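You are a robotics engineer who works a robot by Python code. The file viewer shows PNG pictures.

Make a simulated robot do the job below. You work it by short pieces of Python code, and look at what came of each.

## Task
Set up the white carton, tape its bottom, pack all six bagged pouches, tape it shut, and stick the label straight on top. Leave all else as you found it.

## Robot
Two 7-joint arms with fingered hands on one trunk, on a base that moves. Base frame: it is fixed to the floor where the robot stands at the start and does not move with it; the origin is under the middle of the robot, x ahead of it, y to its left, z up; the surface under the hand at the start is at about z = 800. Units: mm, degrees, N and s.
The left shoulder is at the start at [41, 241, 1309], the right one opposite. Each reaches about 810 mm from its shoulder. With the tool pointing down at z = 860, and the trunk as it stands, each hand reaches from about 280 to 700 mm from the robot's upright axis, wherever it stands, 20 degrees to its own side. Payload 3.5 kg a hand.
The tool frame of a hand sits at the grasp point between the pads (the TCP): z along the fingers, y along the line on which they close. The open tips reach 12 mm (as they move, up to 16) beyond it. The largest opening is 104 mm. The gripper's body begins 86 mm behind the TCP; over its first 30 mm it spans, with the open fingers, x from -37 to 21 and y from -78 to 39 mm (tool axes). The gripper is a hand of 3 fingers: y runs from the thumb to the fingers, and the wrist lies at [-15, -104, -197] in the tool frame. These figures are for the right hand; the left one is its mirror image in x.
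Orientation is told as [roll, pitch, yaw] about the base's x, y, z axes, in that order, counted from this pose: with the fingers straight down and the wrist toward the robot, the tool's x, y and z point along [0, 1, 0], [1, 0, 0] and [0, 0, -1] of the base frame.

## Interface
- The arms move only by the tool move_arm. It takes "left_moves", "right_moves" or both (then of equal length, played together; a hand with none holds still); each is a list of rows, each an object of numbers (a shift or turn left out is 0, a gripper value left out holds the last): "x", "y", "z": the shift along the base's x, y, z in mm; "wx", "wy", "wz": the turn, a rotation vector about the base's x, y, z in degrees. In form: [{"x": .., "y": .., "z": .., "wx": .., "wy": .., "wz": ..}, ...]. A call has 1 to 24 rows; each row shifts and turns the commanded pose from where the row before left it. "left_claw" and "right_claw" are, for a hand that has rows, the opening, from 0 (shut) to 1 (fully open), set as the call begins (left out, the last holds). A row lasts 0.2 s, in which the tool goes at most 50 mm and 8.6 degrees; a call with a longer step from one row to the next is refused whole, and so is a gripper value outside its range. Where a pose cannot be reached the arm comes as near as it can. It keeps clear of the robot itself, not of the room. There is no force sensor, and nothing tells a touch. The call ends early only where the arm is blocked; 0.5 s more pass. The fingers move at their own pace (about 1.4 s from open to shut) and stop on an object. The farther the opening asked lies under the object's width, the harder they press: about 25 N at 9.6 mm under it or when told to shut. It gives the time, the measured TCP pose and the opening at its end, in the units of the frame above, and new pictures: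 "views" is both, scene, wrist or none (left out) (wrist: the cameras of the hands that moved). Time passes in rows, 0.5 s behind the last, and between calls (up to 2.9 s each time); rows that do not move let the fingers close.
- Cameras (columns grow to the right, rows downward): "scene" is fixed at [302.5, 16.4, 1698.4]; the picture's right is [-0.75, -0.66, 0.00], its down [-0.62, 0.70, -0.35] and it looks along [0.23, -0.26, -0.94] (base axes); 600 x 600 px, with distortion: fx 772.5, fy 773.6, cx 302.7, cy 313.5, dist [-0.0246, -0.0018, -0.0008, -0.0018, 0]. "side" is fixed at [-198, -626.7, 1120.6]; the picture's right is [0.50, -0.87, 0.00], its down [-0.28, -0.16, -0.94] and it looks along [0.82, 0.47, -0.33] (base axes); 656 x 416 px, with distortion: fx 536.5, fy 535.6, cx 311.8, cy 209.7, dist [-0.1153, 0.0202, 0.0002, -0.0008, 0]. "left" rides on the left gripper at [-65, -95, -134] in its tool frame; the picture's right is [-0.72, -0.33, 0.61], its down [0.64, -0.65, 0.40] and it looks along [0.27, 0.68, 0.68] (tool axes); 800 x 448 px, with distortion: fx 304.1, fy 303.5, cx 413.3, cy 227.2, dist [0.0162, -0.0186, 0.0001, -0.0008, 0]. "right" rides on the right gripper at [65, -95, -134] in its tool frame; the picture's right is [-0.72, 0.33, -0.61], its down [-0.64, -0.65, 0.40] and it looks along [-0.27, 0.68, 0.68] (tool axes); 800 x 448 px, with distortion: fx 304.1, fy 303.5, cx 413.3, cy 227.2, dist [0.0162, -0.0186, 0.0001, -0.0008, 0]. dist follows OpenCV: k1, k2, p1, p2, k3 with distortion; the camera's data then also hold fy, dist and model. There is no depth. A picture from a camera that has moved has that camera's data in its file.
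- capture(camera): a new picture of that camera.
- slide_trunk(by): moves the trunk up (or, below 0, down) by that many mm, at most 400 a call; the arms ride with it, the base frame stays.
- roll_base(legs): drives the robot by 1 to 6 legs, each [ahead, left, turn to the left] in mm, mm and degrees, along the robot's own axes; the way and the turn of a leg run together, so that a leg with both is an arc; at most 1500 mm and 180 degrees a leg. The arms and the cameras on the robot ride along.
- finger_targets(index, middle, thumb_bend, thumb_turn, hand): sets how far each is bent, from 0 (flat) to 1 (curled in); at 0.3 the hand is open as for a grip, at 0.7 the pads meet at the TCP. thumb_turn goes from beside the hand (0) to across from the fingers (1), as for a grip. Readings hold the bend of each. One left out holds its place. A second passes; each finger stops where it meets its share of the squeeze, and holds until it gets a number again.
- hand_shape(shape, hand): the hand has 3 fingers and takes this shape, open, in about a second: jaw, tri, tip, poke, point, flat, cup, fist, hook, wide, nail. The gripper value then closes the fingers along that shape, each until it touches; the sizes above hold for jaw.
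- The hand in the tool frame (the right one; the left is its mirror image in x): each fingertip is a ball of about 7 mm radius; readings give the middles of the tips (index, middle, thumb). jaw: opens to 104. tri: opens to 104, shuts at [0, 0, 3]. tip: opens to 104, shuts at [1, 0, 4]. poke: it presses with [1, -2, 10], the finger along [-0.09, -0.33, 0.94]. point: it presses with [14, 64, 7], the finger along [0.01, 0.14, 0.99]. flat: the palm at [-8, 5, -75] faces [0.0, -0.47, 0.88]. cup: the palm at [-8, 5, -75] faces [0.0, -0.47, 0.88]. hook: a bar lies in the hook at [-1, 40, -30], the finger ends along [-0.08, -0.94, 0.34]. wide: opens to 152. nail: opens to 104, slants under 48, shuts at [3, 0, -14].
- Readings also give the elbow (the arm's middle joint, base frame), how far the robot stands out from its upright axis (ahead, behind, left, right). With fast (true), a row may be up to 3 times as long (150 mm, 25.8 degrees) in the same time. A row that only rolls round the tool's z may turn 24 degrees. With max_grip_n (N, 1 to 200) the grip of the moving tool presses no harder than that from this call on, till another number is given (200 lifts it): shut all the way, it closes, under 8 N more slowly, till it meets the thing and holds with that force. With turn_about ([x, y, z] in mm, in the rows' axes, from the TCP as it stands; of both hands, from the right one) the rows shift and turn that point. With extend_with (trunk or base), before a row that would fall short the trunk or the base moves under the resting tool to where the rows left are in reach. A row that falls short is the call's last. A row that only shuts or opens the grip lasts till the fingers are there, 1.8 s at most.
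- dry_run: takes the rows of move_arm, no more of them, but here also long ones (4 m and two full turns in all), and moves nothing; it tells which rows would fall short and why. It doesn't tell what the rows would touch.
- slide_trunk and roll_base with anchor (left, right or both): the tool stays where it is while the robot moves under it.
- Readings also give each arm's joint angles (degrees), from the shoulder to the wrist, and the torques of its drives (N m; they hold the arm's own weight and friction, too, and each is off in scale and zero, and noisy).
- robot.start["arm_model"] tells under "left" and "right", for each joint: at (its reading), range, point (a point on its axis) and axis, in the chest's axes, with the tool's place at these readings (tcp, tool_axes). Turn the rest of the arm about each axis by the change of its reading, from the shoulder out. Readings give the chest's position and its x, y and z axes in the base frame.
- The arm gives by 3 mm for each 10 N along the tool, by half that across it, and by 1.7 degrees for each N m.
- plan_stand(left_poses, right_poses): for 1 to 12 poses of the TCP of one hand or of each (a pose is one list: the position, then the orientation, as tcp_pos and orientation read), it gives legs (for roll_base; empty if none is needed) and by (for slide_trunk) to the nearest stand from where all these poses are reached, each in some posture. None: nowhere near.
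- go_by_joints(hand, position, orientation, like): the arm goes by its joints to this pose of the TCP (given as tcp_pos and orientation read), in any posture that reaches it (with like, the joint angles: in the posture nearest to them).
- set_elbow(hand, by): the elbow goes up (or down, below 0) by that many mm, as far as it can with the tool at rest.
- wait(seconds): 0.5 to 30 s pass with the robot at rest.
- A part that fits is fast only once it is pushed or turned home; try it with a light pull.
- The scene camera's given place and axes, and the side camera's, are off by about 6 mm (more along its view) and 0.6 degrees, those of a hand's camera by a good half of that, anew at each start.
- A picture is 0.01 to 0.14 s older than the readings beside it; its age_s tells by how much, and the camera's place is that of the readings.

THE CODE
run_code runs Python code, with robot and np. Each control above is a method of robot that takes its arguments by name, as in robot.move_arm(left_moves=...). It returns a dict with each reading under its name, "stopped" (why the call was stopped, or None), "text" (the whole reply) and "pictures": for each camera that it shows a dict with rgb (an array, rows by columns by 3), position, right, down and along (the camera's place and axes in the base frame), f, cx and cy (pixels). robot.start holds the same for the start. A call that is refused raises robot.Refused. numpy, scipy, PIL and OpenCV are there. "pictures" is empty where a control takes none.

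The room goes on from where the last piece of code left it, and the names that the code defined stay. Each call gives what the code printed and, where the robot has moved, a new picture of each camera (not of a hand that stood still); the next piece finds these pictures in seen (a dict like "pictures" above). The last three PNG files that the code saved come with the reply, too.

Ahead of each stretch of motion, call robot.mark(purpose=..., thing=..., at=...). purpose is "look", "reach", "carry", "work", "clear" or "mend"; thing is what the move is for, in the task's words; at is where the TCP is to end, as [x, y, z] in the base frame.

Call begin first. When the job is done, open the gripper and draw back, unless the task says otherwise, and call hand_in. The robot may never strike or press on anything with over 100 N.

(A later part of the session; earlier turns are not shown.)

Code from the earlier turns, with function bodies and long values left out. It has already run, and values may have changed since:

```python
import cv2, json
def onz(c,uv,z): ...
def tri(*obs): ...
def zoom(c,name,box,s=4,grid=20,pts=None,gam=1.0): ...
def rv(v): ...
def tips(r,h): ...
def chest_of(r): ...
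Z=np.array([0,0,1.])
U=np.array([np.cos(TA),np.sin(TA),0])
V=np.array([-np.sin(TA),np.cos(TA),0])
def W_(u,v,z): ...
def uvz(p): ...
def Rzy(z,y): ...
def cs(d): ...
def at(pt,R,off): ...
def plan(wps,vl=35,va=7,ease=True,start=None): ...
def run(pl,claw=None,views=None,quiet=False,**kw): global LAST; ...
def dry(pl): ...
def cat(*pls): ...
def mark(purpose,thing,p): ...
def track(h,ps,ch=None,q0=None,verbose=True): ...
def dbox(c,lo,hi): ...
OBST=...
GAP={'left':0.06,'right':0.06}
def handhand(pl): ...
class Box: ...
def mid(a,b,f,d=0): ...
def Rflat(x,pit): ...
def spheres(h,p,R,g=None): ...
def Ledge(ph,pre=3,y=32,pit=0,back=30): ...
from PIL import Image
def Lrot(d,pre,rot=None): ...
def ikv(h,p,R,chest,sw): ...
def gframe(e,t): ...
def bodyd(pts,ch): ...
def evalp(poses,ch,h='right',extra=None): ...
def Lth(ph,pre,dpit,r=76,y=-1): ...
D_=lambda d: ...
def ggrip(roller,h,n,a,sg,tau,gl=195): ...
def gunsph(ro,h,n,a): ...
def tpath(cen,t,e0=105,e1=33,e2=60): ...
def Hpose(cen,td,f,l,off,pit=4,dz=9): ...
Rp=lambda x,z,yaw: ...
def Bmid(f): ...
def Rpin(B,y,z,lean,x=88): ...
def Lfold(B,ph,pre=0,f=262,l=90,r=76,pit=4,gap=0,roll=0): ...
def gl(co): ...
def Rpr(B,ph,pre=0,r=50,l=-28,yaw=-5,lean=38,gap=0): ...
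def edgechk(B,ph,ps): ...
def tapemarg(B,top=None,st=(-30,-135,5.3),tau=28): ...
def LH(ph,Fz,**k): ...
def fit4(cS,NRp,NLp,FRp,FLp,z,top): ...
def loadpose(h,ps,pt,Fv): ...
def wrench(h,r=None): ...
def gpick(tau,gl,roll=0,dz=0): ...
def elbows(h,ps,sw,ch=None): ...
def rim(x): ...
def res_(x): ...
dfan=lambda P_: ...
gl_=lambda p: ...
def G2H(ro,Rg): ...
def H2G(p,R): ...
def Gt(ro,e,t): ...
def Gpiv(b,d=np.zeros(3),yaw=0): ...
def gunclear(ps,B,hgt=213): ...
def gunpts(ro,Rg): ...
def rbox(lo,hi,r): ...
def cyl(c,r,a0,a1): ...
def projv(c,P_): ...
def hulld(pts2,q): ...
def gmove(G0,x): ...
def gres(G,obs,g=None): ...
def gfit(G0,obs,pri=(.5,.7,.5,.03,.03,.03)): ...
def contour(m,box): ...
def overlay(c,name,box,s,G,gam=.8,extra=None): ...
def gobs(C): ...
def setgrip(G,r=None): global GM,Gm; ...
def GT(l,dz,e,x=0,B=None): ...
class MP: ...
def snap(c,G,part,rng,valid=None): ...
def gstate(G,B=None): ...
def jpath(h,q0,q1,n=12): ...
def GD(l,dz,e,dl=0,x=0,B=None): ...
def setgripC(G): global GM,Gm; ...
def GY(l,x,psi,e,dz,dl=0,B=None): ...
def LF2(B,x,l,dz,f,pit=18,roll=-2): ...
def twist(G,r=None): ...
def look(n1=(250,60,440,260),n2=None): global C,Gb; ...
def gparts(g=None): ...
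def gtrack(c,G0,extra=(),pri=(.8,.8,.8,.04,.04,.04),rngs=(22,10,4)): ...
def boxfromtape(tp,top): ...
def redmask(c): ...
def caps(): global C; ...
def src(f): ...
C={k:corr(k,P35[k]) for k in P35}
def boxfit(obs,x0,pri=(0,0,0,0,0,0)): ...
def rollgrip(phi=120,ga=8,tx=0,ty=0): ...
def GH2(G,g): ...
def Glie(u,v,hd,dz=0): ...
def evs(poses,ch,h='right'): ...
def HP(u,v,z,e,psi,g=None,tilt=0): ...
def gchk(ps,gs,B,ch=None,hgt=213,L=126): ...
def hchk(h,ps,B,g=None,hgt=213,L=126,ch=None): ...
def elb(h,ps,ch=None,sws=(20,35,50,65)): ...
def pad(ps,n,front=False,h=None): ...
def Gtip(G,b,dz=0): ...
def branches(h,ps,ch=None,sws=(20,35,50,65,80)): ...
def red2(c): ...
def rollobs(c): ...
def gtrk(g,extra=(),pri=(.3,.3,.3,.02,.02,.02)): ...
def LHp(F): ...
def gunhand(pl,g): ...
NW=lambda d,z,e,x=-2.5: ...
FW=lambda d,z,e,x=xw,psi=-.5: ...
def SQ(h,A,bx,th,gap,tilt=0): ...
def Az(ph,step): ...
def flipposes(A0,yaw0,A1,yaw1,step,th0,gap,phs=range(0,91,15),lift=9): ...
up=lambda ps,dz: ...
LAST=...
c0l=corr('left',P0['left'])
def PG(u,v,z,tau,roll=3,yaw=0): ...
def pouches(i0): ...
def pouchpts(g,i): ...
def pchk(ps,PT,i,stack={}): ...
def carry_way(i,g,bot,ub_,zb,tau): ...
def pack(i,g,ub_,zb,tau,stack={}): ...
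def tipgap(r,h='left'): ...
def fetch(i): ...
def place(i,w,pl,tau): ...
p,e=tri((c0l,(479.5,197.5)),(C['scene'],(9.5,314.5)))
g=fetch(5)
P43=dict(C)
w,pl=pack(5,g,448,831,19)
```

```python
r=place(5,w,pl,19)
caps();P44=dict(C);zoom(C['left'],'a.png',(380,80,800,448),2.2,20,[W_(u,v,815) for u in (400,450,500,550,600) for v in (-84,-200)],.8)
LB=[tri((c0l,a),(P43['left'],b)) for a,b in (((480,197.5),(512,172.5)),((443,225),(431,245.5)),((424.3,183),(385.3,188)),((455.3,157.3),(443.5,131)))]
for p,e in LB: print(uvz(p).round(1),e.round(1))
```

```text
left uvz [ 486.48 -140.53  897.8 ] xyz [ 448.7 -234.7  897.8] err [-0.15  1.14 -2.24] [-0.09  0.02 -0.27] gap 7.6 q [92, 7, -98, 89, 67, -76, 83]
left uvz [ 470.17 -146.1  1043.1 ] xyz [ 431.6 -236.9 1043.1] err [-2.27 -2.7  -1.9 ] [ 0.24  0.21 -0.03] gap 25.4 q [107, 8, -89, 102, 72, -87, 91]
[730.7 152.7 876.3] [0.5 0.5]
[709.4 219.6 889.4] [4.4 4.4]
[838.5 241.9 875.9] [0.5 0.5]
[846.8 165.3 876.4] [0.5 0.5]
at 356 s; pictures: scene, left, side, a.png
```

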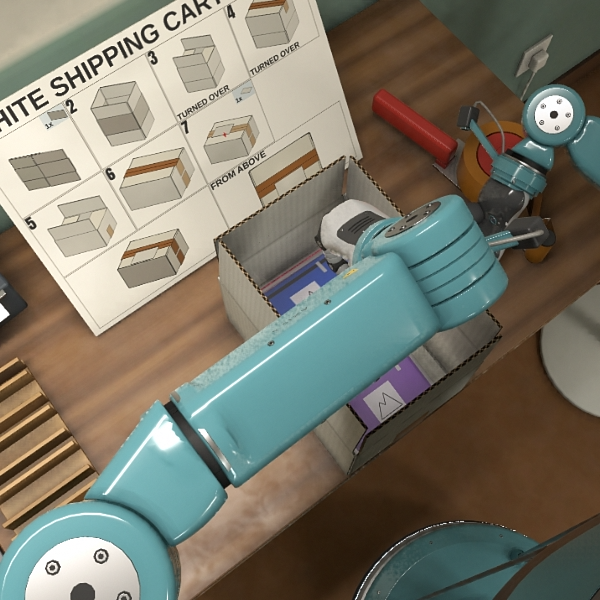

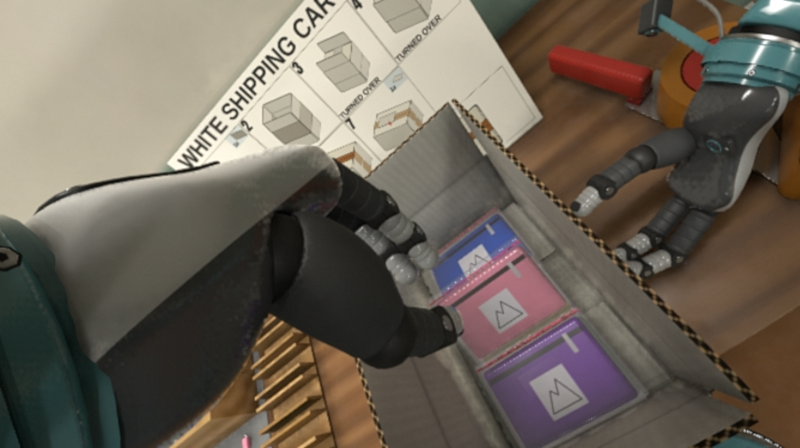

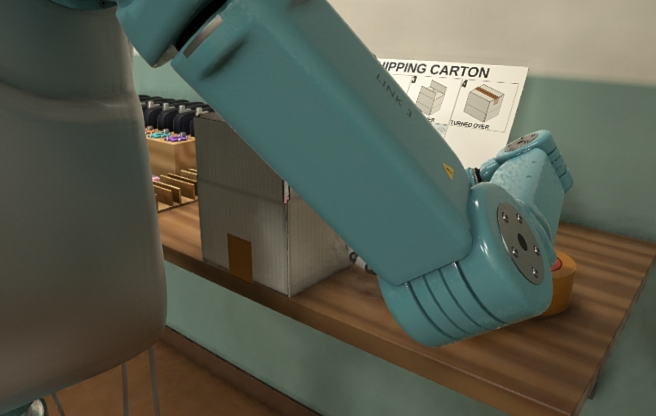

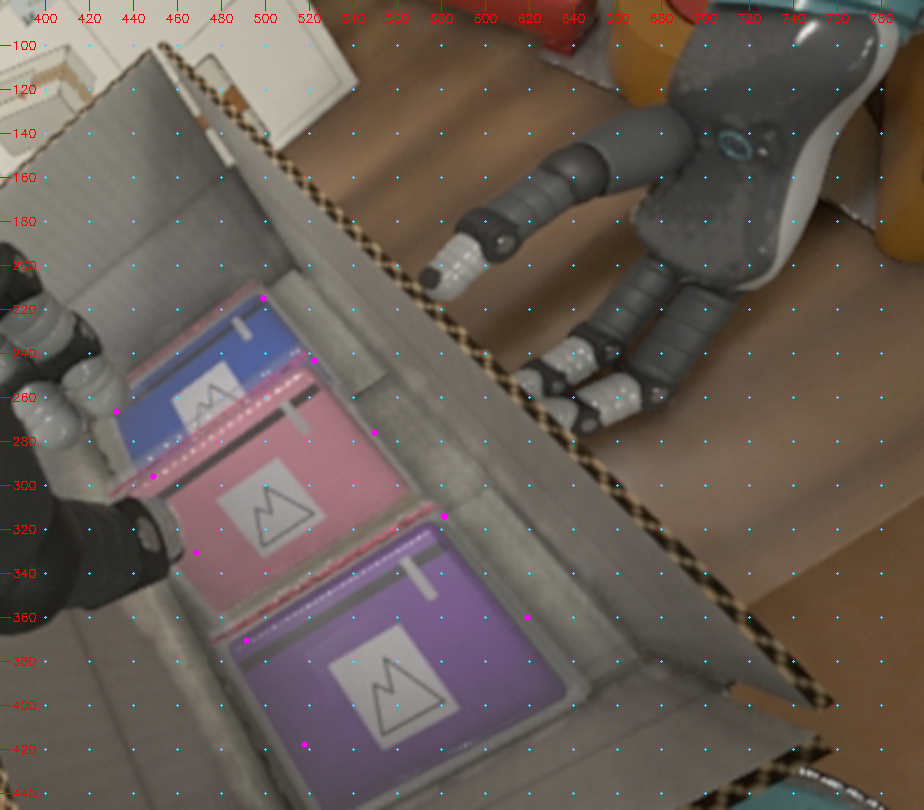

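```python
import linecache,re
mine=sorted([k for k in linecache.cache if re.fullmatch(r'code\d+',k)],key=lambda k:int(k[4:]));print(len(mine),mine[:3],mine[-3:])
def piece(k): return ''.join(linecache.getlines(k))
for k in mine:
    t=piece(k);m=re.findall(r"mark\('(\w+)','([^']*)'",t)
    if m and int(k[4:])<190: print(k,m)
```

```text
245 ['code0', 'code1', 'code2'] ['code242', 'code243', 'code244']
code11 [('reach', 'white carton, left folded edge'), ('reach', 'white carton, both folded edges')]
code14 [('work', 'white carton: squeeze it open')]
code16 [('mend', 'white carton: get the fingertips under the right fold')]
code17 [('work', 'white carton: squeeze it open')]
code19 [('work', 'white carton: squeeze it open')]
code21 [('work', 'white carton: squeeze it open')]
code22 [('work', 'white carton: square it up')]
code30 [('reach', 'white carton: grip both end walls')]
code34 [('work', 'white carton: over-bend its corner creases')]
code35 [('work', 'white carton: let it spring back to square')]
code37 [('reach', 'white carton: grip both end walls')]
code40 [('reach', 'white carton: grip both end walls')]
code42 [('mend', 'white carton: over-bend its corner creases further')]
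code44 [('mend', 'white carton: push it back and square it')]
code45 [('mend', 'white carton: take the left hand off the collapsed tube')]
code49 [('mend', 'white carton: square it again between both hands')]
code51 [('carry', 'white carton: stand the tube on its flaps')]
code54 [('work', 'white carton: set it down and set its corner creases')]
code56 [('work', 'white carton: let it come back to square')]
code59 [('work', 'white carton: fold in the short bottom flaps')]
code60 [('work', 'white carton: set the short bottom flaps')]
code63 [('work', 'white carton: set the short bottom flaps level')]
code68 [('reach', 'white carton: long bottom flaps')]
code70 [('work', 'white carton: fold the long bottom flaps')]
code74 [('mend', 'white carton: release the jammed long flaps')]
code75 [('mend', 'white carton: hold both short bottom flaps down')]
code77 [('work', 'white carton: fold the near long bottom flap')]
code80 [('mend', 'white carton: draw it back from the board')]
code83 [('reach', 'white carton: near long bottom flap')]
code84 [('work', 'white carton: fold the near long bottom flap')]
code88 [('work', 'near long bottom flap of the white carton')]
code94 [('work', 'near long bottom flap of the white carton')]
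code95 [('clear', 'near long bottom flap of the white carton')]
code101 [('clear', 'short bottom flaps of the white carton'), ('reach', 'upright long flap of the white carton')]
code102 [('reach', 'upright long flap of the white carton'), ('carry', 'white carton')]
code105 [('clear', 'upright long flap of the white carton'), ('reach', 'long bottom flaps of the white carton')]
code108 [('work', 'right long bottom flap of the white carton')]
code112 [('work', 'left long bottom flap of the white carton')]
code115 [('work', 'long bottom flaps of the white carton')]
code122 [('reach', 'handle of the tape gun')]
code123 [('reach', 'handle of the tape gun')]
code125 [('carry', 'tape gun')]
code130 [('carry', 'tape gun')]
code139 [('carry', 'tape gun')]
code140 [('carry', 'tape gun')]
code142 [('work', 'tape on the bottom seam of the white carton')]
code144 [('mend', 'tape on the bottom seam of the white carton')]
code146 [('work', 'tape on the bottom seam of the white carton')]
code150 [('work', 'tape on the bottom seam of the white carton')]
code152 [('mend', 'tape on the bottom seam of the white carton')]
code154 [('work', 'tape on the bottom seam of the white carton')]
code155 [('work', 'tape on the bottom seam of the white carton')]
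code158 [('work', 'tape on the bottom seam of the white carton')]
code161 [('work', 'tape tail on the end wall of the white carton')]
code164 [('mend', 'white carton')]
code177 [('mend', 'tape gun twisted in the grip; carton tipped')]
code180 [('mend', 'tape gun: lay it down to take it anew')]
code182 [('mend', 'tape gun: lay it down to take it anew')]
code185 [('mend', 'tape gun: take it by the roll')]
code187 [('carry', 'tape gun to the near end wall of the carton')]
at 356 s; pictures: none, as the robot has not moved
```

```python
def tile(keys,camn,box,name,s=1.0,cols=3):
    ims_=[]
    for k in keys:
        a=np.array(globals()[k][camn]['rgb'])[box[1]:box[3],box[0]:box[2]].copy();cv2.putText(a,k,(4,16),0,.6,(255,0,0),2);ims_.append(a)
    while len(ims_)%cols: ims_.append(np.zeros_like(ims_[0]))
    a=np.vstack([np.hstack(ims_[i:i+cols]) for i in range(0,len(ims_),cols)]);Image.fromarray(cv2.resize(a,None,fx=s,fy=s,interpolation=cv2.INTER_CUBIC)).save(name)
ks=[k for k in ['P13','P14','P15','P16','P17','P18','P19','P20','P21','P22','P23','P24','P25'] if isinstance(globals()[k],dict) and 'scene' in globals()[k]];print(ks)
tile(ks[:12],'scene',(130,40,580,500),'a.png',.85,4)
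```

```text
['P13', 'P14', 'P15', 'P16', 'P17', 'P18', 'P19', 'P20', 'P21', 'P22', 'P23', 'P24', 'P25']
at 356 s; pictures: a.png
```

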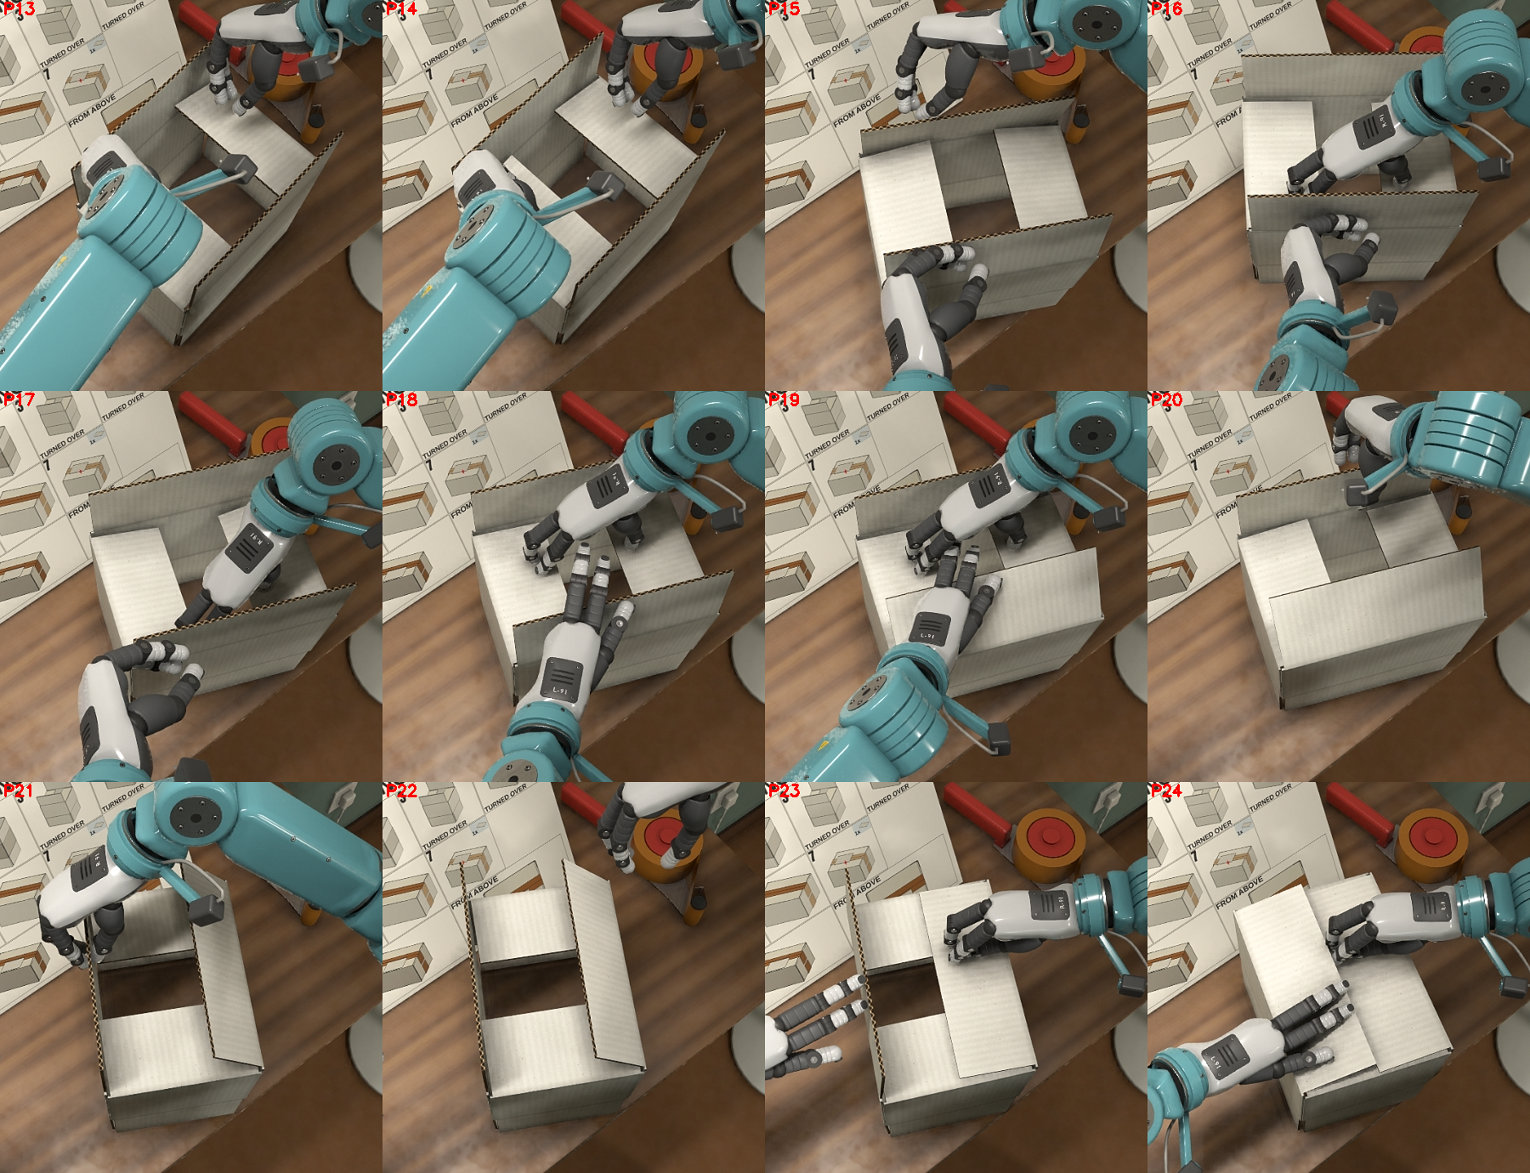

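```python
zoom(P44['left'],'a.png',(420,80,560,220),7,10,None,.8);zoom(P44['left'],'b.png',(660,330,800,448),7,10,None,.7)
a=np.hstack([P43['scene']['rgb'][145:215,320:380],P43['scene']['rgb'][405:475,330:390]]);zoom(P43['scene'],'c.png',(310,145,380,215),10,10,None,.8)
```

```text
at 356 s; pictures: a.png, b.png, c.png
```

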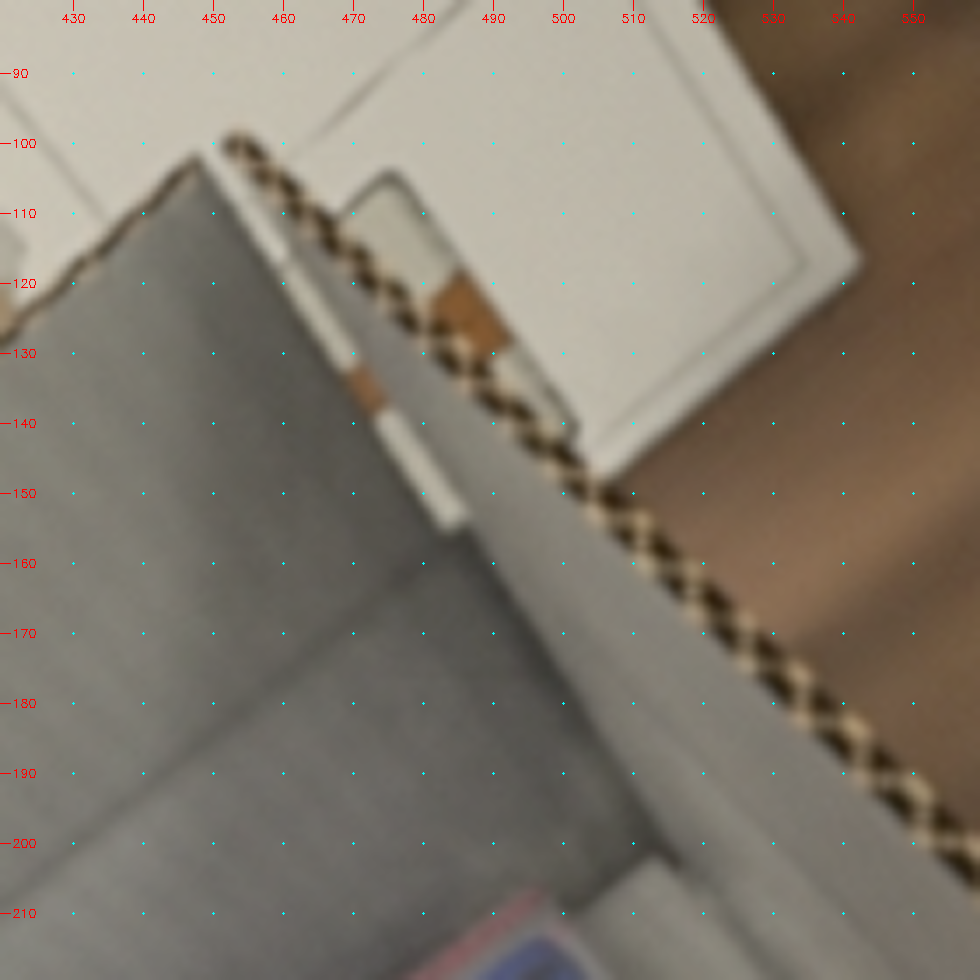

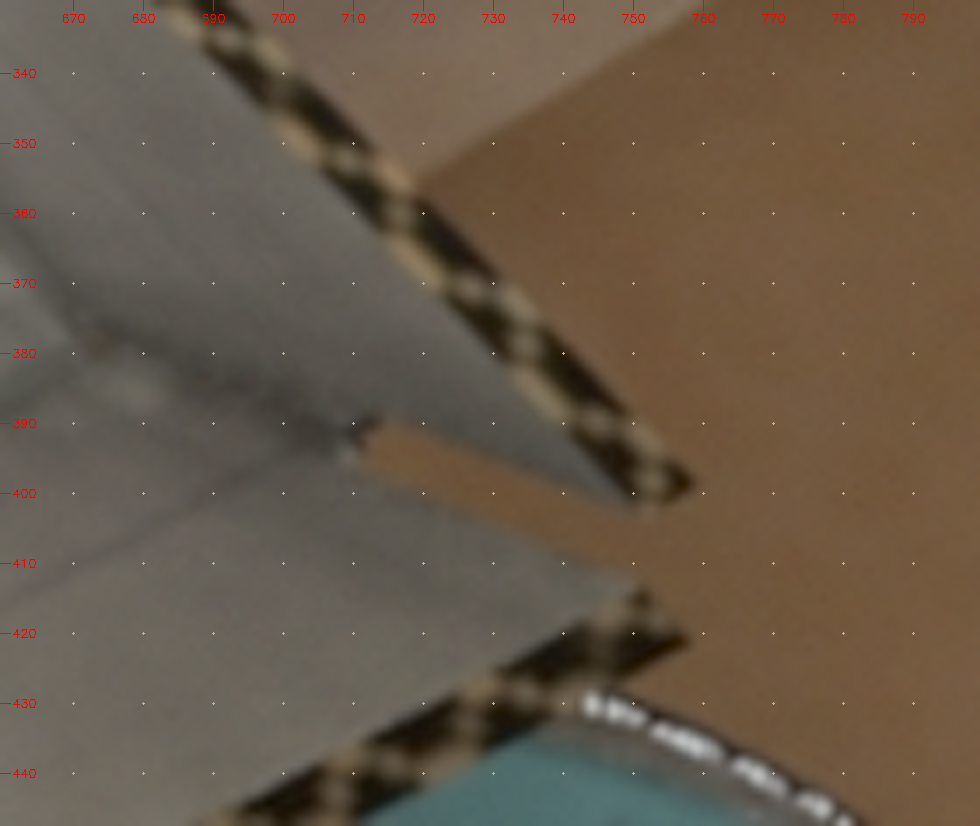

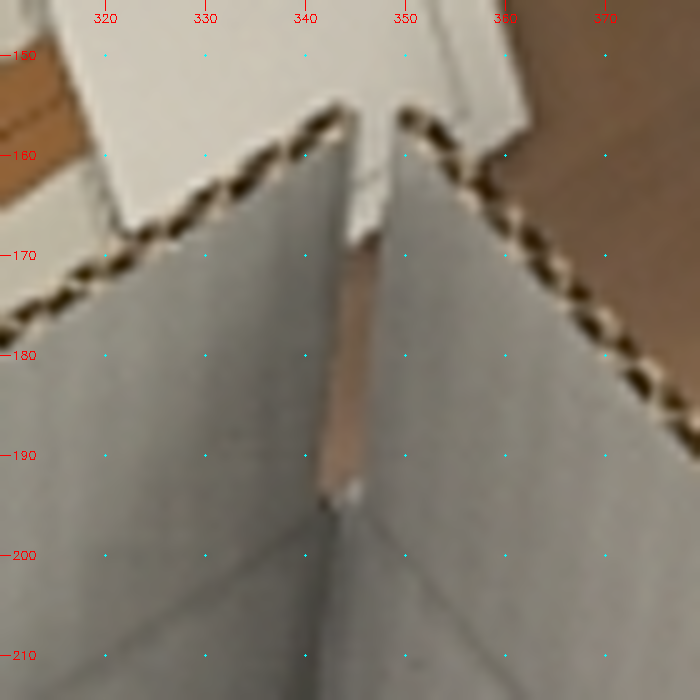

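```python
sc=P43['scene'];lc=P44['left']
for nm,a,b in (('far minor tip R',(344.5,155.5),(448.3,102)),('right major far',(350,155.3),(452.5,99.5)),('hinge FR',(343,194.5),(484,156)),('right major near',(501,326.5),(755,400.5)),('near minor R',(500.5,335.5),(754.5,417))):
    p,e=tri((sc,a),(lc,b));print(nm,uvz(p).round(1),e.round(1))
BU=Box(486.5,-143,78.5,930)
def plate(kind,ph,B=None):
    """origin, direction along the flap, outer normal, axis, half width"""
    B=B or BU;c,s=cs(ph);out={'near':B.y,'far':-B.y,'left':B.x,'right':-B.x}[kind];mn=kind in('near','far')
    return B.P(0,0,-4.5 if mn else -1.5)+out*(121 if mn else 85.5),-out*s+Z*c,out*c+Z*s,np.cross(out,Z),(81.5 if mn else 118.5)
def fdist(h,ps,kind,ph,g=None,B=None,idx=None):
    o,d,m,ax,hw=plate(kind,ph,B);c,rad=spheres(h,*ps,g);q=c-o
    e=dbox(np.stack([q@d,q@ax,q@m],-1),(0,-hw,-1.5),(85,hw,1.5))-rad
    if idx is not None: e=np.where(np.isin(np.arange(len(e)),idx),e,1e3)
    return round(float(e.min())),int(e.argmin())
def onflap(kind,ph,r,lat,R,pt,gap=0,B=None):
    B=B or BU;o,d,m,ax,hw=plate(kind,ph,B);side=B.x if kind in('near','far') else B.y
    return at(o+d*r+m*(1.5+7.5+gap)+side*lat,R,pt)
RT=lambda tau,roll=0: PG(0,0,0,tau,roll)[1]
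THo=np.array([0,-59.2,1.6]);FIo=np.array([2.7,58.6,3.6])
KN=[(-2,76,-14,14),(0,75,-14,0),(15,71,-12,0),(30,66,-8,0),(48,62,-3,0),(70,60,3,0),(92,60,8,0),(115,60,12,0),(135,60,14,0)]
wN=[onflap('near',ph,r_,18,RT(t),THo,gp) for ph,r_,t,gp in KN]
KF=[(0,75,16,14),(0,75,16,0),(15,71,16,0),(30,66,16,0),(48,62,15,0),(68,60,12,0),(90,60,6,0)]
wF=[onflap('far',ph,r_,20,RT(t),FIo,gp) for ph,r_,t,gp in KF]
for k,w_ in zip(KN,wN): print(k[0],uvz(w_[0]).round(),fdist('left',w_,'near',k[0],1),fdist('left',w_,'near',k[0],1,idx=range(12,19)),fdist('left',w_,'far',0,1),fdist('left',w_,'left',3,1),fdist('left',w_,'right',0,1))
for k,w_ in zip(KF,wF): print(k[0],uvz(w_[0]).round(),fdist('left',w_,'far',k[0],1),fdist('left',w_,'far',k[0],1,idx=range(3,19)),fdist('left',w_,'near',66,1),fdist('left',w_,'left',3,1),fdist('left',w_,'right',0,1))
print(evs(wN,chest_of(LAST),'left'),evs(wF,chest_of(LAST),'left'))
```

```text
far minor tip R [ 607.9 -225.2 1010.7] [0.5 0.5]
right major far [ 603.2 -228.4 1013.9] [0.4 0.4]
hinge FR [ 604.3 -225.8  930.8] [0.6 0.6]
right major near [ 369.9 -229.4 1010.8] [0.3 0.3]
near minor R [ 364.1 -226.2 1003.4] [0.5 0.5]
-2 [ 397. -125. 1017.] (12, 2) (20, 12) (144, 1) (44, 1) (89, 0)
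0 [ 414. -125. 1016.] (-2, 2) (11, 12) (127, 1) (44, 1) (89, 0)
15 [ 433. -125. 1010.] (-2, 2) (11, 12) (107, 1) (43, 1) (88, 0)
30 [ 449. -125.  997.] (-2, 2) (12, 12) (90, 3) (43, 4) (86, 3)
48 [ 465. -125.  978.] (-2, 2) (16, 12) (70, 5) (41, 6) (76, 17)
70 [ 478. -125.  953.] (-3, 2) (21, 12) (51, 5) (40, 8) (62, 17)
92 [ 485. -125.  926.] (-3, 2) (25, 12) (41, 6) (32, 11) (44, 17)
115 [ 482. -125.  898.] (-3, 2) (25, 12) (42, 5) (15, 15) (26, 17)
135 [ 472. -125.  877.] (-3, 2) (23, 12) (55, 5) (5, 15) (15, 17)
0 [ 575. -126. 1020.] (14, 1) (23, 3) (94, 2) (50, 1) (91, 3)
0 [ 561. -126. 1020.] (0, 1) (10, 3) (85, 2) (45, 1) (87, 3)
15 [ 542. -126. 1016.] (0, 1) (13, 3) (71, 2) (42, 4) (84, 3)
30 [ 527. -126. 1007.] (-1, 1) (16, 3) (55, 2) (43, 4) (83, 5)
48 [ 512. -126.  992.] (-1, 1) (19, 4) (36, 2) (40, 6) (81, 5)
68 [ 499. -126.  972.] (-1, 1) (20, 4) (11, 2) (41, 6) (81, 5)
90 [ 490. -126.  944.] (-1, 1) (20, 3) (-6, 2) (41, 8) (57, 17)
(-6, [-6, 4, 12, 18, 24, 30, 32, 32, 32]) (24, [24, 26, 28, 29, 31, 32, 33])
at 356 s; pictures: none, as the robot has not moved
```

```python
BU=Box(486.2,-143.5,78.5,932)
KN=[(-1,77,-3,11),(0,75,-3,1),(15,70,-3,1),(30,65,-1,1),(48,61,2,1),(70,60,6,1),(92,60,9,1),(110,60,12,1),(126,60,13,1)]
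wN=[onflap('near',ph,r_,14,RT(t),THo,gp) for ph,r_,t,gp in KN]
pa=plan({'left':[(np.r_[wN[0][0][:2],1043.]+U*6,wN[0][1]),wN[0]]},vl=20,va=6,ease=False);pb=plan({'left':wN[1:5]},vl=13,va=4,ease=False,start={'left':wN[0]});pl=cat(pa,pb)
print(evs(pl['left'],chest_of(LAST),'left'),[fdist('left',p,'near',0,1)[0] for p in pa['left']]);d=dry(pl)
if 'every row' in d['text']:
    mark('work','near short top flap of the white carton',wN[-1][0]);r=run(pl,claw={'left':1},max_grip_n=200);print(r['left_fingertips'])
```

```text
(12, [23, 18, 13, 12, 13, 15, 17, 19, 21, 24, 26]) [30, 21, 20, 15, 11]
every row is in reach
left fingertips at the last pose, as now bent (base frame): [[446.0, -230.0, 969.0], [449.0, -213.0, 969.0], [407.0, -216.0, 972.0]]
left uvz [ 463.29 -129.84  973.2 ] xyz [ 428.1 -219.6  973.2] err [ 0.15 -0.38 -2.08] [ 0.16  0.78 -0.2 ] gap 99.0 q [104, 9, -100, 111, 59, -85, 100]
[[-6.3, 53.8, 3.5], [10.9, 58.8, 3.5], [0.2, -53.0, 3.0]]
at 358 s; pictures: scene, left, side
```

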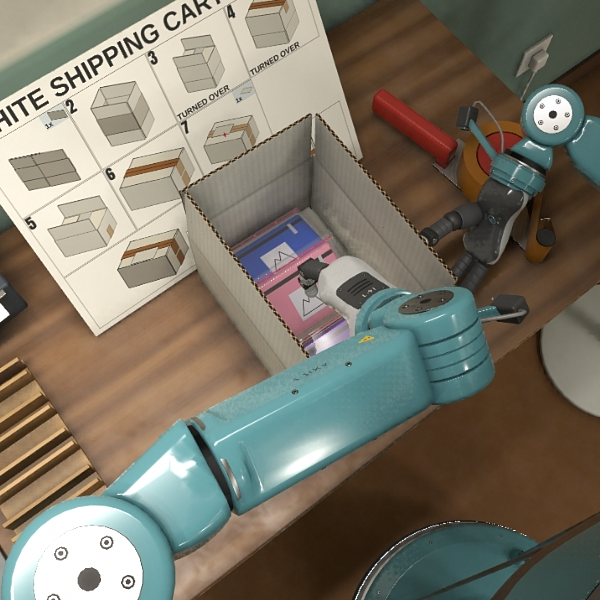

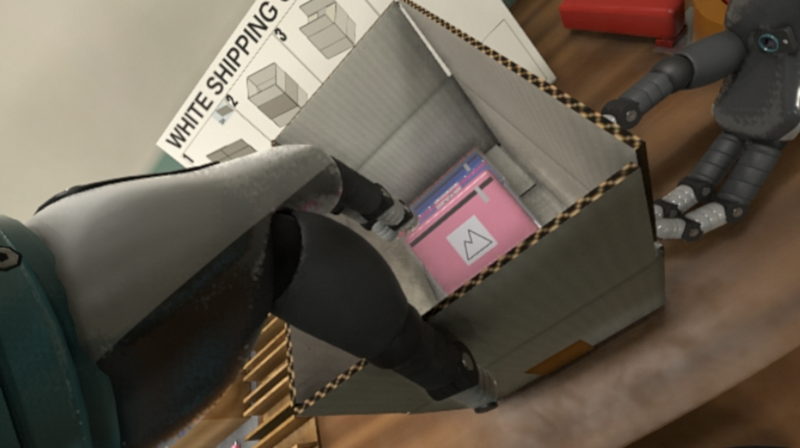

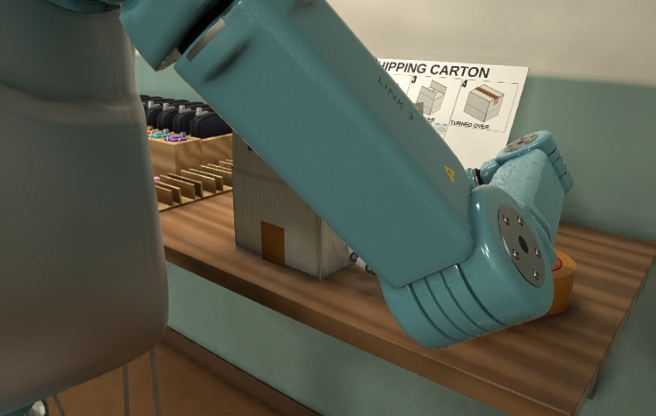

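```python
caps();fc=[uvz(onz(C['scene'],q,1011)).round(1) for q in ((184,190),(312,114),(317,115),(189,192))];print(fc)
print(uvz(onz(C['left'],(665,312),801)),uvz(onz(C['side'],(320,279),801)),uvz(onz(C['side'],(236,247),801)),uvz(tips(LAST,'left')))
Bn=Box(486.2+58,-143,78.5,932)
def RS(lean,tilt,yaw=0):
    """right hand, fingers to the left; lean<0 puts the wrist toward the robot, tilt>0 to the right"""
    return rv(Z*yaw)@rv(V*lean)@rv(U*tilt)@Rzy(-Z,V)
def touch(h,kind,ph,r,lat,R,pt,g,B,gap=0):
    for off in np.arange(-4,45,.5):
        ps=onflap(kind,ph,r,lat,R,pt,off,B)
        if fdist(h,ps,kind,ph,g,B)[0]>=gap and off>-3: return ps
IT=np.array([6,7,4.]);ch=chest_of(LAST)
for lean,tilt in ((-20,0),(-25,-5),(-15,-8)):
    p_=touch('right','far',0,70,-8,RS(lean,tilt),IT,0,Bn,8);print(lean,tilt,uvz(p_[0]).round(),evs([p_],ch),fdist('right',p_,'far',0,0,Bn))
THh=np.array([0,-28.5,2.8])
for ph,lean,tilt in ((50,-8,-6),(90,0,-8),(122,4,-10)):
    R_=touch('right','far',ph,60,-6,RS(lean,tilt),IT,0,BU);L_=onflap('near',ph,60,8,RT({50:0,90:3,122:7}[ph]),THh,1)
    GAP.update(left=.4,right=0);print(ph,uvz(R_[0]).round(),evs([R_],ch),[fdist('right',R_,k,a,0) for k,a in (('far',ph),('left',3),('right',0))],[fdist('left',L_,k,a,.4) for k,a in (('near',ph),('far',ph),('left',3),('right',0))],fdist('left',L_,'near',ph,.4,idx=range(12,19)));handhand({'left':[L_],'right':[R_]})
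```

```text
[array([ 672.6,  -68.5, 1011. ]), array([ 668. , -228.1, 1011. ]), array([ 663.8, -231.6, 1011. ]), array([ 667.6,  -71.3, 1011. ])]
[ 420.75 -223.95  801.  ] [ 427.18 -228.09  801.  ] [427.39 -58.5  801.  ] [[ 516.83 -136.33  967.08]
 [ 521.88 -119.15  966.83]
 [ 410.2  -129.46  972.79]]
-20 0 [ 694. -158. 1003.] (31, [31]) (8, 3)
-25 -5 [ 699. -158. 1004.] (40, [40]) (8, 5)
-15 -8 [ 694. -157. 1004.] (16, [16]) (8, 5)
50 [ 573. -156.  979.] (53, [53]) [(0, 0), (42, 6), (32, 13)] [(-1, 2), (57, 5), (50, 6), (72, 5)] (22, 12)
hand-hand [57]
90 [ 553. -156.  942.] (51, [51]) [(0, 0), (39, 9), (30, 14)] [(-1, 2), (28, 3), (45, 15), (43, 17)] (23, 12)
hand-hand [20]
122 [ 553. -156.  917.] (47, [47]) [(0, 1), (36, 9), (17, 15)] [(-1, 2), (45, 3), (23, 15), (17, 17)] (17, 12)
hand-hand [24]
at 358 s; pictures: none, as the robot has not moved
```

```python
Bn=Box(547.5,-146,77.3,932)
R0_=touch('right','far',0,70,-6,RS(-22,-3),IT,0,Bn,8);k=ikv('right',*up(R0_,35),ch,np.array([35.,50]));print(k[0].round(),k[1].round())
q0=np.array(LAST['right_joint angles']);ps,el=jpath('right',q0,k[0][0][0] if k[0][0][0][5]<0 else k[0][1][0],4)
wR=[(W_(515,-275,950),ps[1][1]),(W_(610,-255,1040),ps[2][1]),(R0_[0]+Z*36-V*20,R0_[1]),R0_]
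pl=plan({'right':wR},vl=38,va=8);n=len(pl['right'])
L50=onflap('near',46,64,8,RT(0),THh,1);pl['left']=pad(plan({'left':[L50]},vl=11,va=2,ease=False)['left'],n);print(n,uvz(L50[0]+L50[1]@THh))
gs=np.clip(.42-np.arange(n)*.1,0,1)
print([min(fdist('right',p,k_,0,g_*1.45,Bn)[0] for k_ in ('right','far')) for p,g_ in zip(pl['right'],gs)]);hchk('right',pl['right'],Bn,.3,hgt=131);GAP.update(left=.4,right=0);handhand(pl);track('right',pl['right']);elb('right',pl['right'][2::4]);d=dry(pl)
```

```text
[[[  79.    9.  -33.   56.   59.  -83.  -63.]
  [  84.   14.  -47.   56.   71.  -76.  -60.]]

 [[  79.    9.  -33.   56. -121.   83.  117.]
  [  84.   14.  -47.   56. -109.   76.  120.]]] [[32. 37.]
 [32. 37.]]
30 [ 404.29 -135.5   979.15]
[20, 22, 24, 27, 29, 29, 29, 28, 27, 26, 24, 22, 19, 17, 12, 12, 15, 18, 18, 15, 12, 10, 11, 11, 15, 19, 22, 25, 17, 8]
right box [15, 18, 21, 23, 25, 25, 26, 25, 23, 22, 25, 32, 40, 49, 59, 70, 78, 85, 88, 89, 91, 93, 94, 95, 95, 96, 96, 96, 81, 61] body 308 table 25 board 66
hand-hand [130, 129, 129, 128, 127, 126, 126, 125, 123, 122, 121, 119, 118, 119, 122, 128, 134, 141, 148, 154, 161, 167, 174, 180, 180, 174, 168, 162, 148, 133]
right [(40, 16, 3), (40, 16, 7), (40, 16, 7), (40, 16, 7), (40, 16, 6), (40, 16, 6), (40, 17, 6), (40, 17, 6), (40, 18, 6), (40, 18, 6), (40, 18, 6), (40, 18, 6), (40, 18, 6), (40, 18, 6), (40, 18, 6), (40, 18, 7), (40, 19, 7), (40, 20, 7), (40, 21, 7), (40, 21, 7), (40, 22, 7), (40, 23, 7), (40, 25, 7), (40, 26, 6), (40, 28, 6), (40, 29, 6), (40, 31, 5), (40, 32, 5), (40, 34, 2), (40, 33, 2)] [ 77.  11. -38.  57.  62. -78. -63.]
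   [([258, -465, 949], 178, 2), ([258, -504, 969], 144, 12), ([264, -537, 997], 112, 22), ([274, -562, 1032], 88, 32)]
   [([280, -469, 965], 170, 3), ([278, -507, 985], 134, 13), ([281, -540, 1015], 104, 23), ([289, -564, 1050], 84, 33)]
   [([310, -466, 989], 167, 5), ([308, -504, 1010], 131, 15), ([308, -536, 1040], 104, 25), ([312, -558, 1076], 91, 34)]
   [([358, -450, 1040], 188, 6), ([355, -484, 1059], 158, 15), ([353, -512, 1086], 139, 24), ([353, -532, 1119], 134, 33)]
   [([386, -429, 1083], 222, 11), ([384, -458, 1099], 200, 18), ([382, -482, 1122], 186, 27), ([380, -499, 1151], 183, 35)]
   [([403, -394, 1114], 268, 16), ([402, -418, 1127], 250, 22), ([402, -439, 1146], 239, 29), ([401, -454, 1170], 236, 36)]
   [([404, -362, 1116], 298, 23), ([407, -387, 1128], 280, 29), ([408, -408, 1147], 268, 35), ([408, -423, 1171], 265, 42)]
every row is in reach
left fingertips at the last pose, as now bent (base frame): [[448.0, -236.0, 976.0], [457.0, -221.0, 976.0], [347.0, -209.0, 977.0]]
right fingertips at the last pose, as now bent (base frame): [[658.0, -260.0, 997.0], [674.0, -263.0, 1003.0], [646.0, -338.0, 1004.0]]
at 358 s; pictures: scene, side
```

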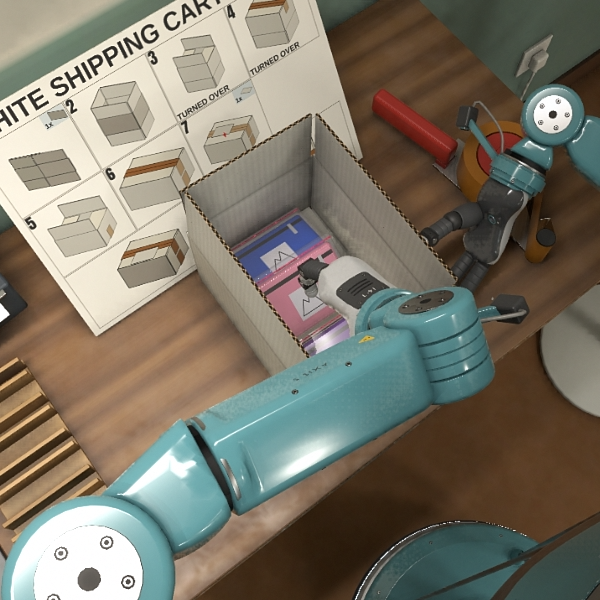

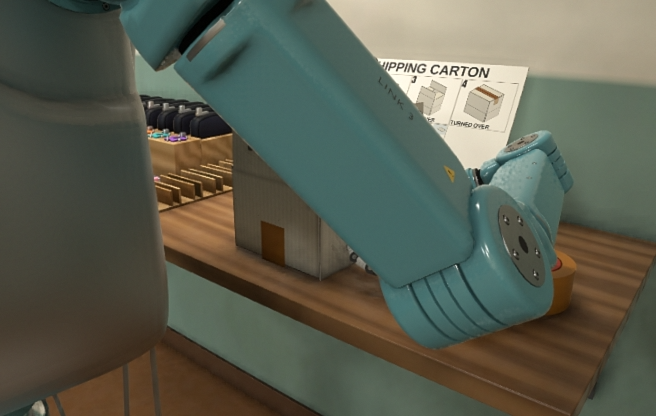

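```python
wR=[(W_(545,-280,985),ps[1][1]),(W_(635,-258,1048),ps[2][1]),(R0_[0]+Z*34-V*16,R0_[1]),R0_]
pl=plan({'right':wR},vl=42,va=8.4);n=len(pl['right']);pl['left']=pad(plan({'left':[L50]},vl=11,va=2,ease=False)['left'],n)
gs=np.clip(.42-np.arange(n)*.1,0,1);m=[min(fdist('right',p,k_,0,g_*1.45,Bn)[0] for k_ in ('right','far')) for p,g_ in zip(pl['right'],gs)];print(m);assert min(m)>=7
mark('reach','far short top flap of the white carton',R0_[0]);r=run(pl,claw={'left':.4,'right':0},max_grip_n=15)
print(uvz(tips(r,'left')),uvz(tips(r,'right')),dfan(np.array(r['right_elbow'])))
```

```text
[19, 21, 25, 29, 31, 32, 33, 33, 32, 30, 27, 24, 21, 21, 22, 24, 26, 25, 23, 21, 19, 20, 19, 22, 23, 24, 25, 18, 8]
right uvz [ 701.06 -160.96 1005.8 ] xyz [ 654.9 -297.5 1005.8] err [1.45 0.65 2.01] [-0.21  0.07  0.12] gap 0.2 q [78, 11, -42, 56, 65, -76, -64]
left uvz [ 432.15 -136.28  980.1 ] xyz [ 396.3 -219.7  980.1] err [-0.79 -0.64 -1.85] [-0.04  0.31 -0.2 ] gap 42.1 q [105, 7, -100, 117, 57, -89, 108]
[[ 460.41 -142.09  976.26]
 [ 460.06 -125.58  976.34]
 [ 402.83 -135.88  977.75]] [[ 696.94 -159.18 1000.25]
 [ 711.78 -157.61 1006.47]
 [ 703.76 -163.93 1005.55]] 280.736979033164
at 365 s; pictures: scene, right, left, side
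```

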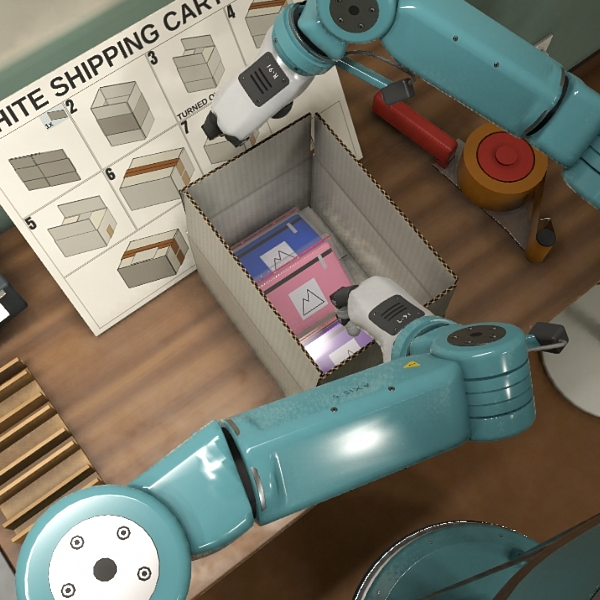

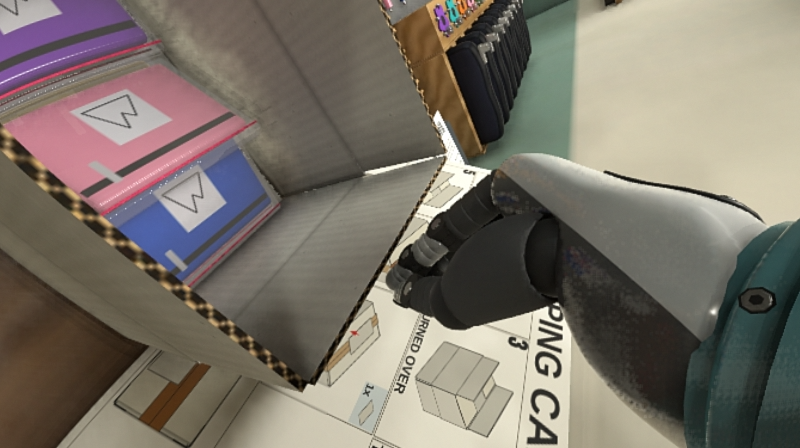

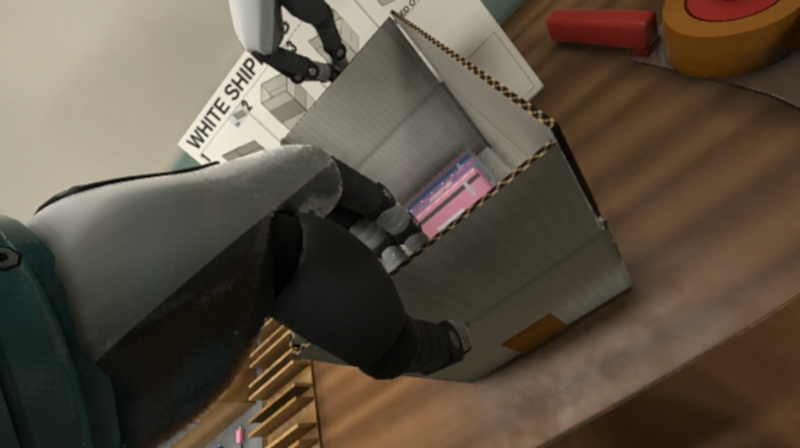

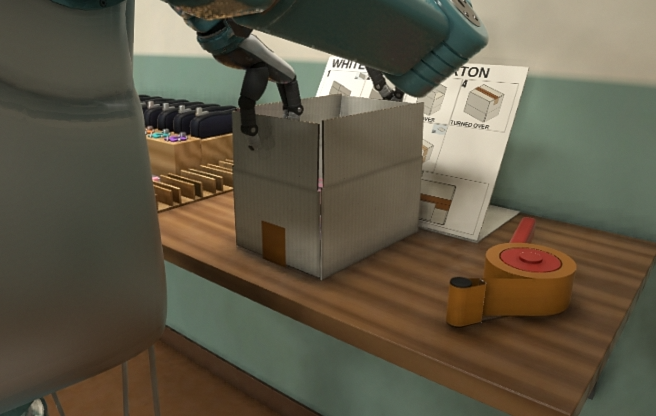

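```python
R50=touch('right','far',48,62,-2,RS(-8,-6),IT,0,BU)
wR=[(W_(682,-157,995),RS(-21,-3)),(W_(630,-154,990),RS(-15,-5)),R50]
pl=plan({'right':wR},vl=17,va=4);pl['left']=pad(plan({'left':[onflap('near',48,62,6,RT(0),THh,1)]},vl=2,ease=False)['left'],len(pl['right']),True,'left');handhand(pl)
mark('work','short top flaps of the white carton',R50[0]);r=run(pl);print(uvz(tips(r,'left')),uvz(tips(r,'right')))
```

```text
hand-hand [126, 114, 105, 97, 90, 83, 77, 64, 58]
clock: 367.2
left_tcp_pos: [372.2, -218.6, 978.5]
left_orientation: [0.0, 1.6, -13.6]
left_finger_gap: 48.7
left_shape: jaw
left_bend: [0.54, 0.54, 0.48, 1.0]
left_fingertips: [[-5.7, 28.3, 3.7], [10.8, 27.9, 3.6], [1.4, -36.9, 3.2]]
left_joint angles: [104.8, 6.6, -99.5, 120.6, 58.0, -89.8, 109.5]
left_joint torques: [12.95, 5.21, 5.95, -5.54, -5.59, -2.46, 0.23]
left_elbow: [388.1, 71.3, 1232.4]
right_tcp_pos: [586.6, -283.7, 996.3]
right_orientation: [-12.7, 4.8, 74.2]
right_finger_gap: 0.2
right_shape: wide
right_bend: [0.7, 0.71, 0.7, 1.0]
right_fingertips: [[5.0, 4.7, 4.5], [-10.8, 3.9, 3.4], [-2.1, -2.6, 1.9]]
right_joint angles: [72.8, 16.4, -43.7, 73.3, 65.8, -84.2, -44.9]
right_joint torques: [10.26, -3.67, 1.16, 5.35, 3.08, -2.35, 0.36]
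right_elbow: [303.5, -476.3, 1092.2]
left joints allow a turn about the tool's z of: [250.0, -100.0]
right joints allow a turn about the tool's z of: [120.0, -50.0]
trunk travel left (down, up): [-295.0, 459.0]
robot x, y, heading: [-8.9, -135.9, -6.3]
stands out: [627.0, 240.0, 314.0, 383.0]
chest position: [41.4, -137.1, 1201.1]
chest axes: [[0.9852, -0.1108, -0.131], [0.1118, 0.9937, 0.0001], [0.1302, -0.0147, 0.9914]]
stopped in row 8 (right hand): the arm was blocked; the commanded pose is now the measured one
right uvz [ 631.38 -161.06  996.3 ] xyz [ 586.6 -283.7  996.3] err [ 55.97 -20.58  15.13] [-0.02 -4.77 -3.02] gap 0.2 q [73, 16, -44, 73, 66, -84, -45]
left uvz [ 408.31 -140.01  978.5 ] xyz [ 372.2 -218.6  978.5] err [-24.78   2.48  -0.72] [ 0.35  1.56 -2.1 ] gap 48.7 q [105, 7, -100, 121, 58, -90, 110]
STOPPED stopped in row 8 (right hand): the arm was blocked; the commanded pose is now the measured one
Traceback (most recent call last):
  File "code255", line 5, in <module>
    mark('work','short top flaps of the white carton',R50[0]);r=run(pl);print(uvz(tips(r,'left')),uvz(tips(r,'right')))
                                                                ~~~^^^^
  File "code10", line 48, in run
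    print(r['text']);show(r,hs);raise RuntimeError('stopped: %s'%r['stopped'])
                                ^^^^^^^^^^^^^^^^^^^^^^^^^^^^^^^^^^^^^^^^^^^^^^
RuntimeError: stopped: stopped in row 8 (right hand): the arm was blocked; the commanded pose is now the measured one
at 367 s; pictures: scene, right, left, side
```

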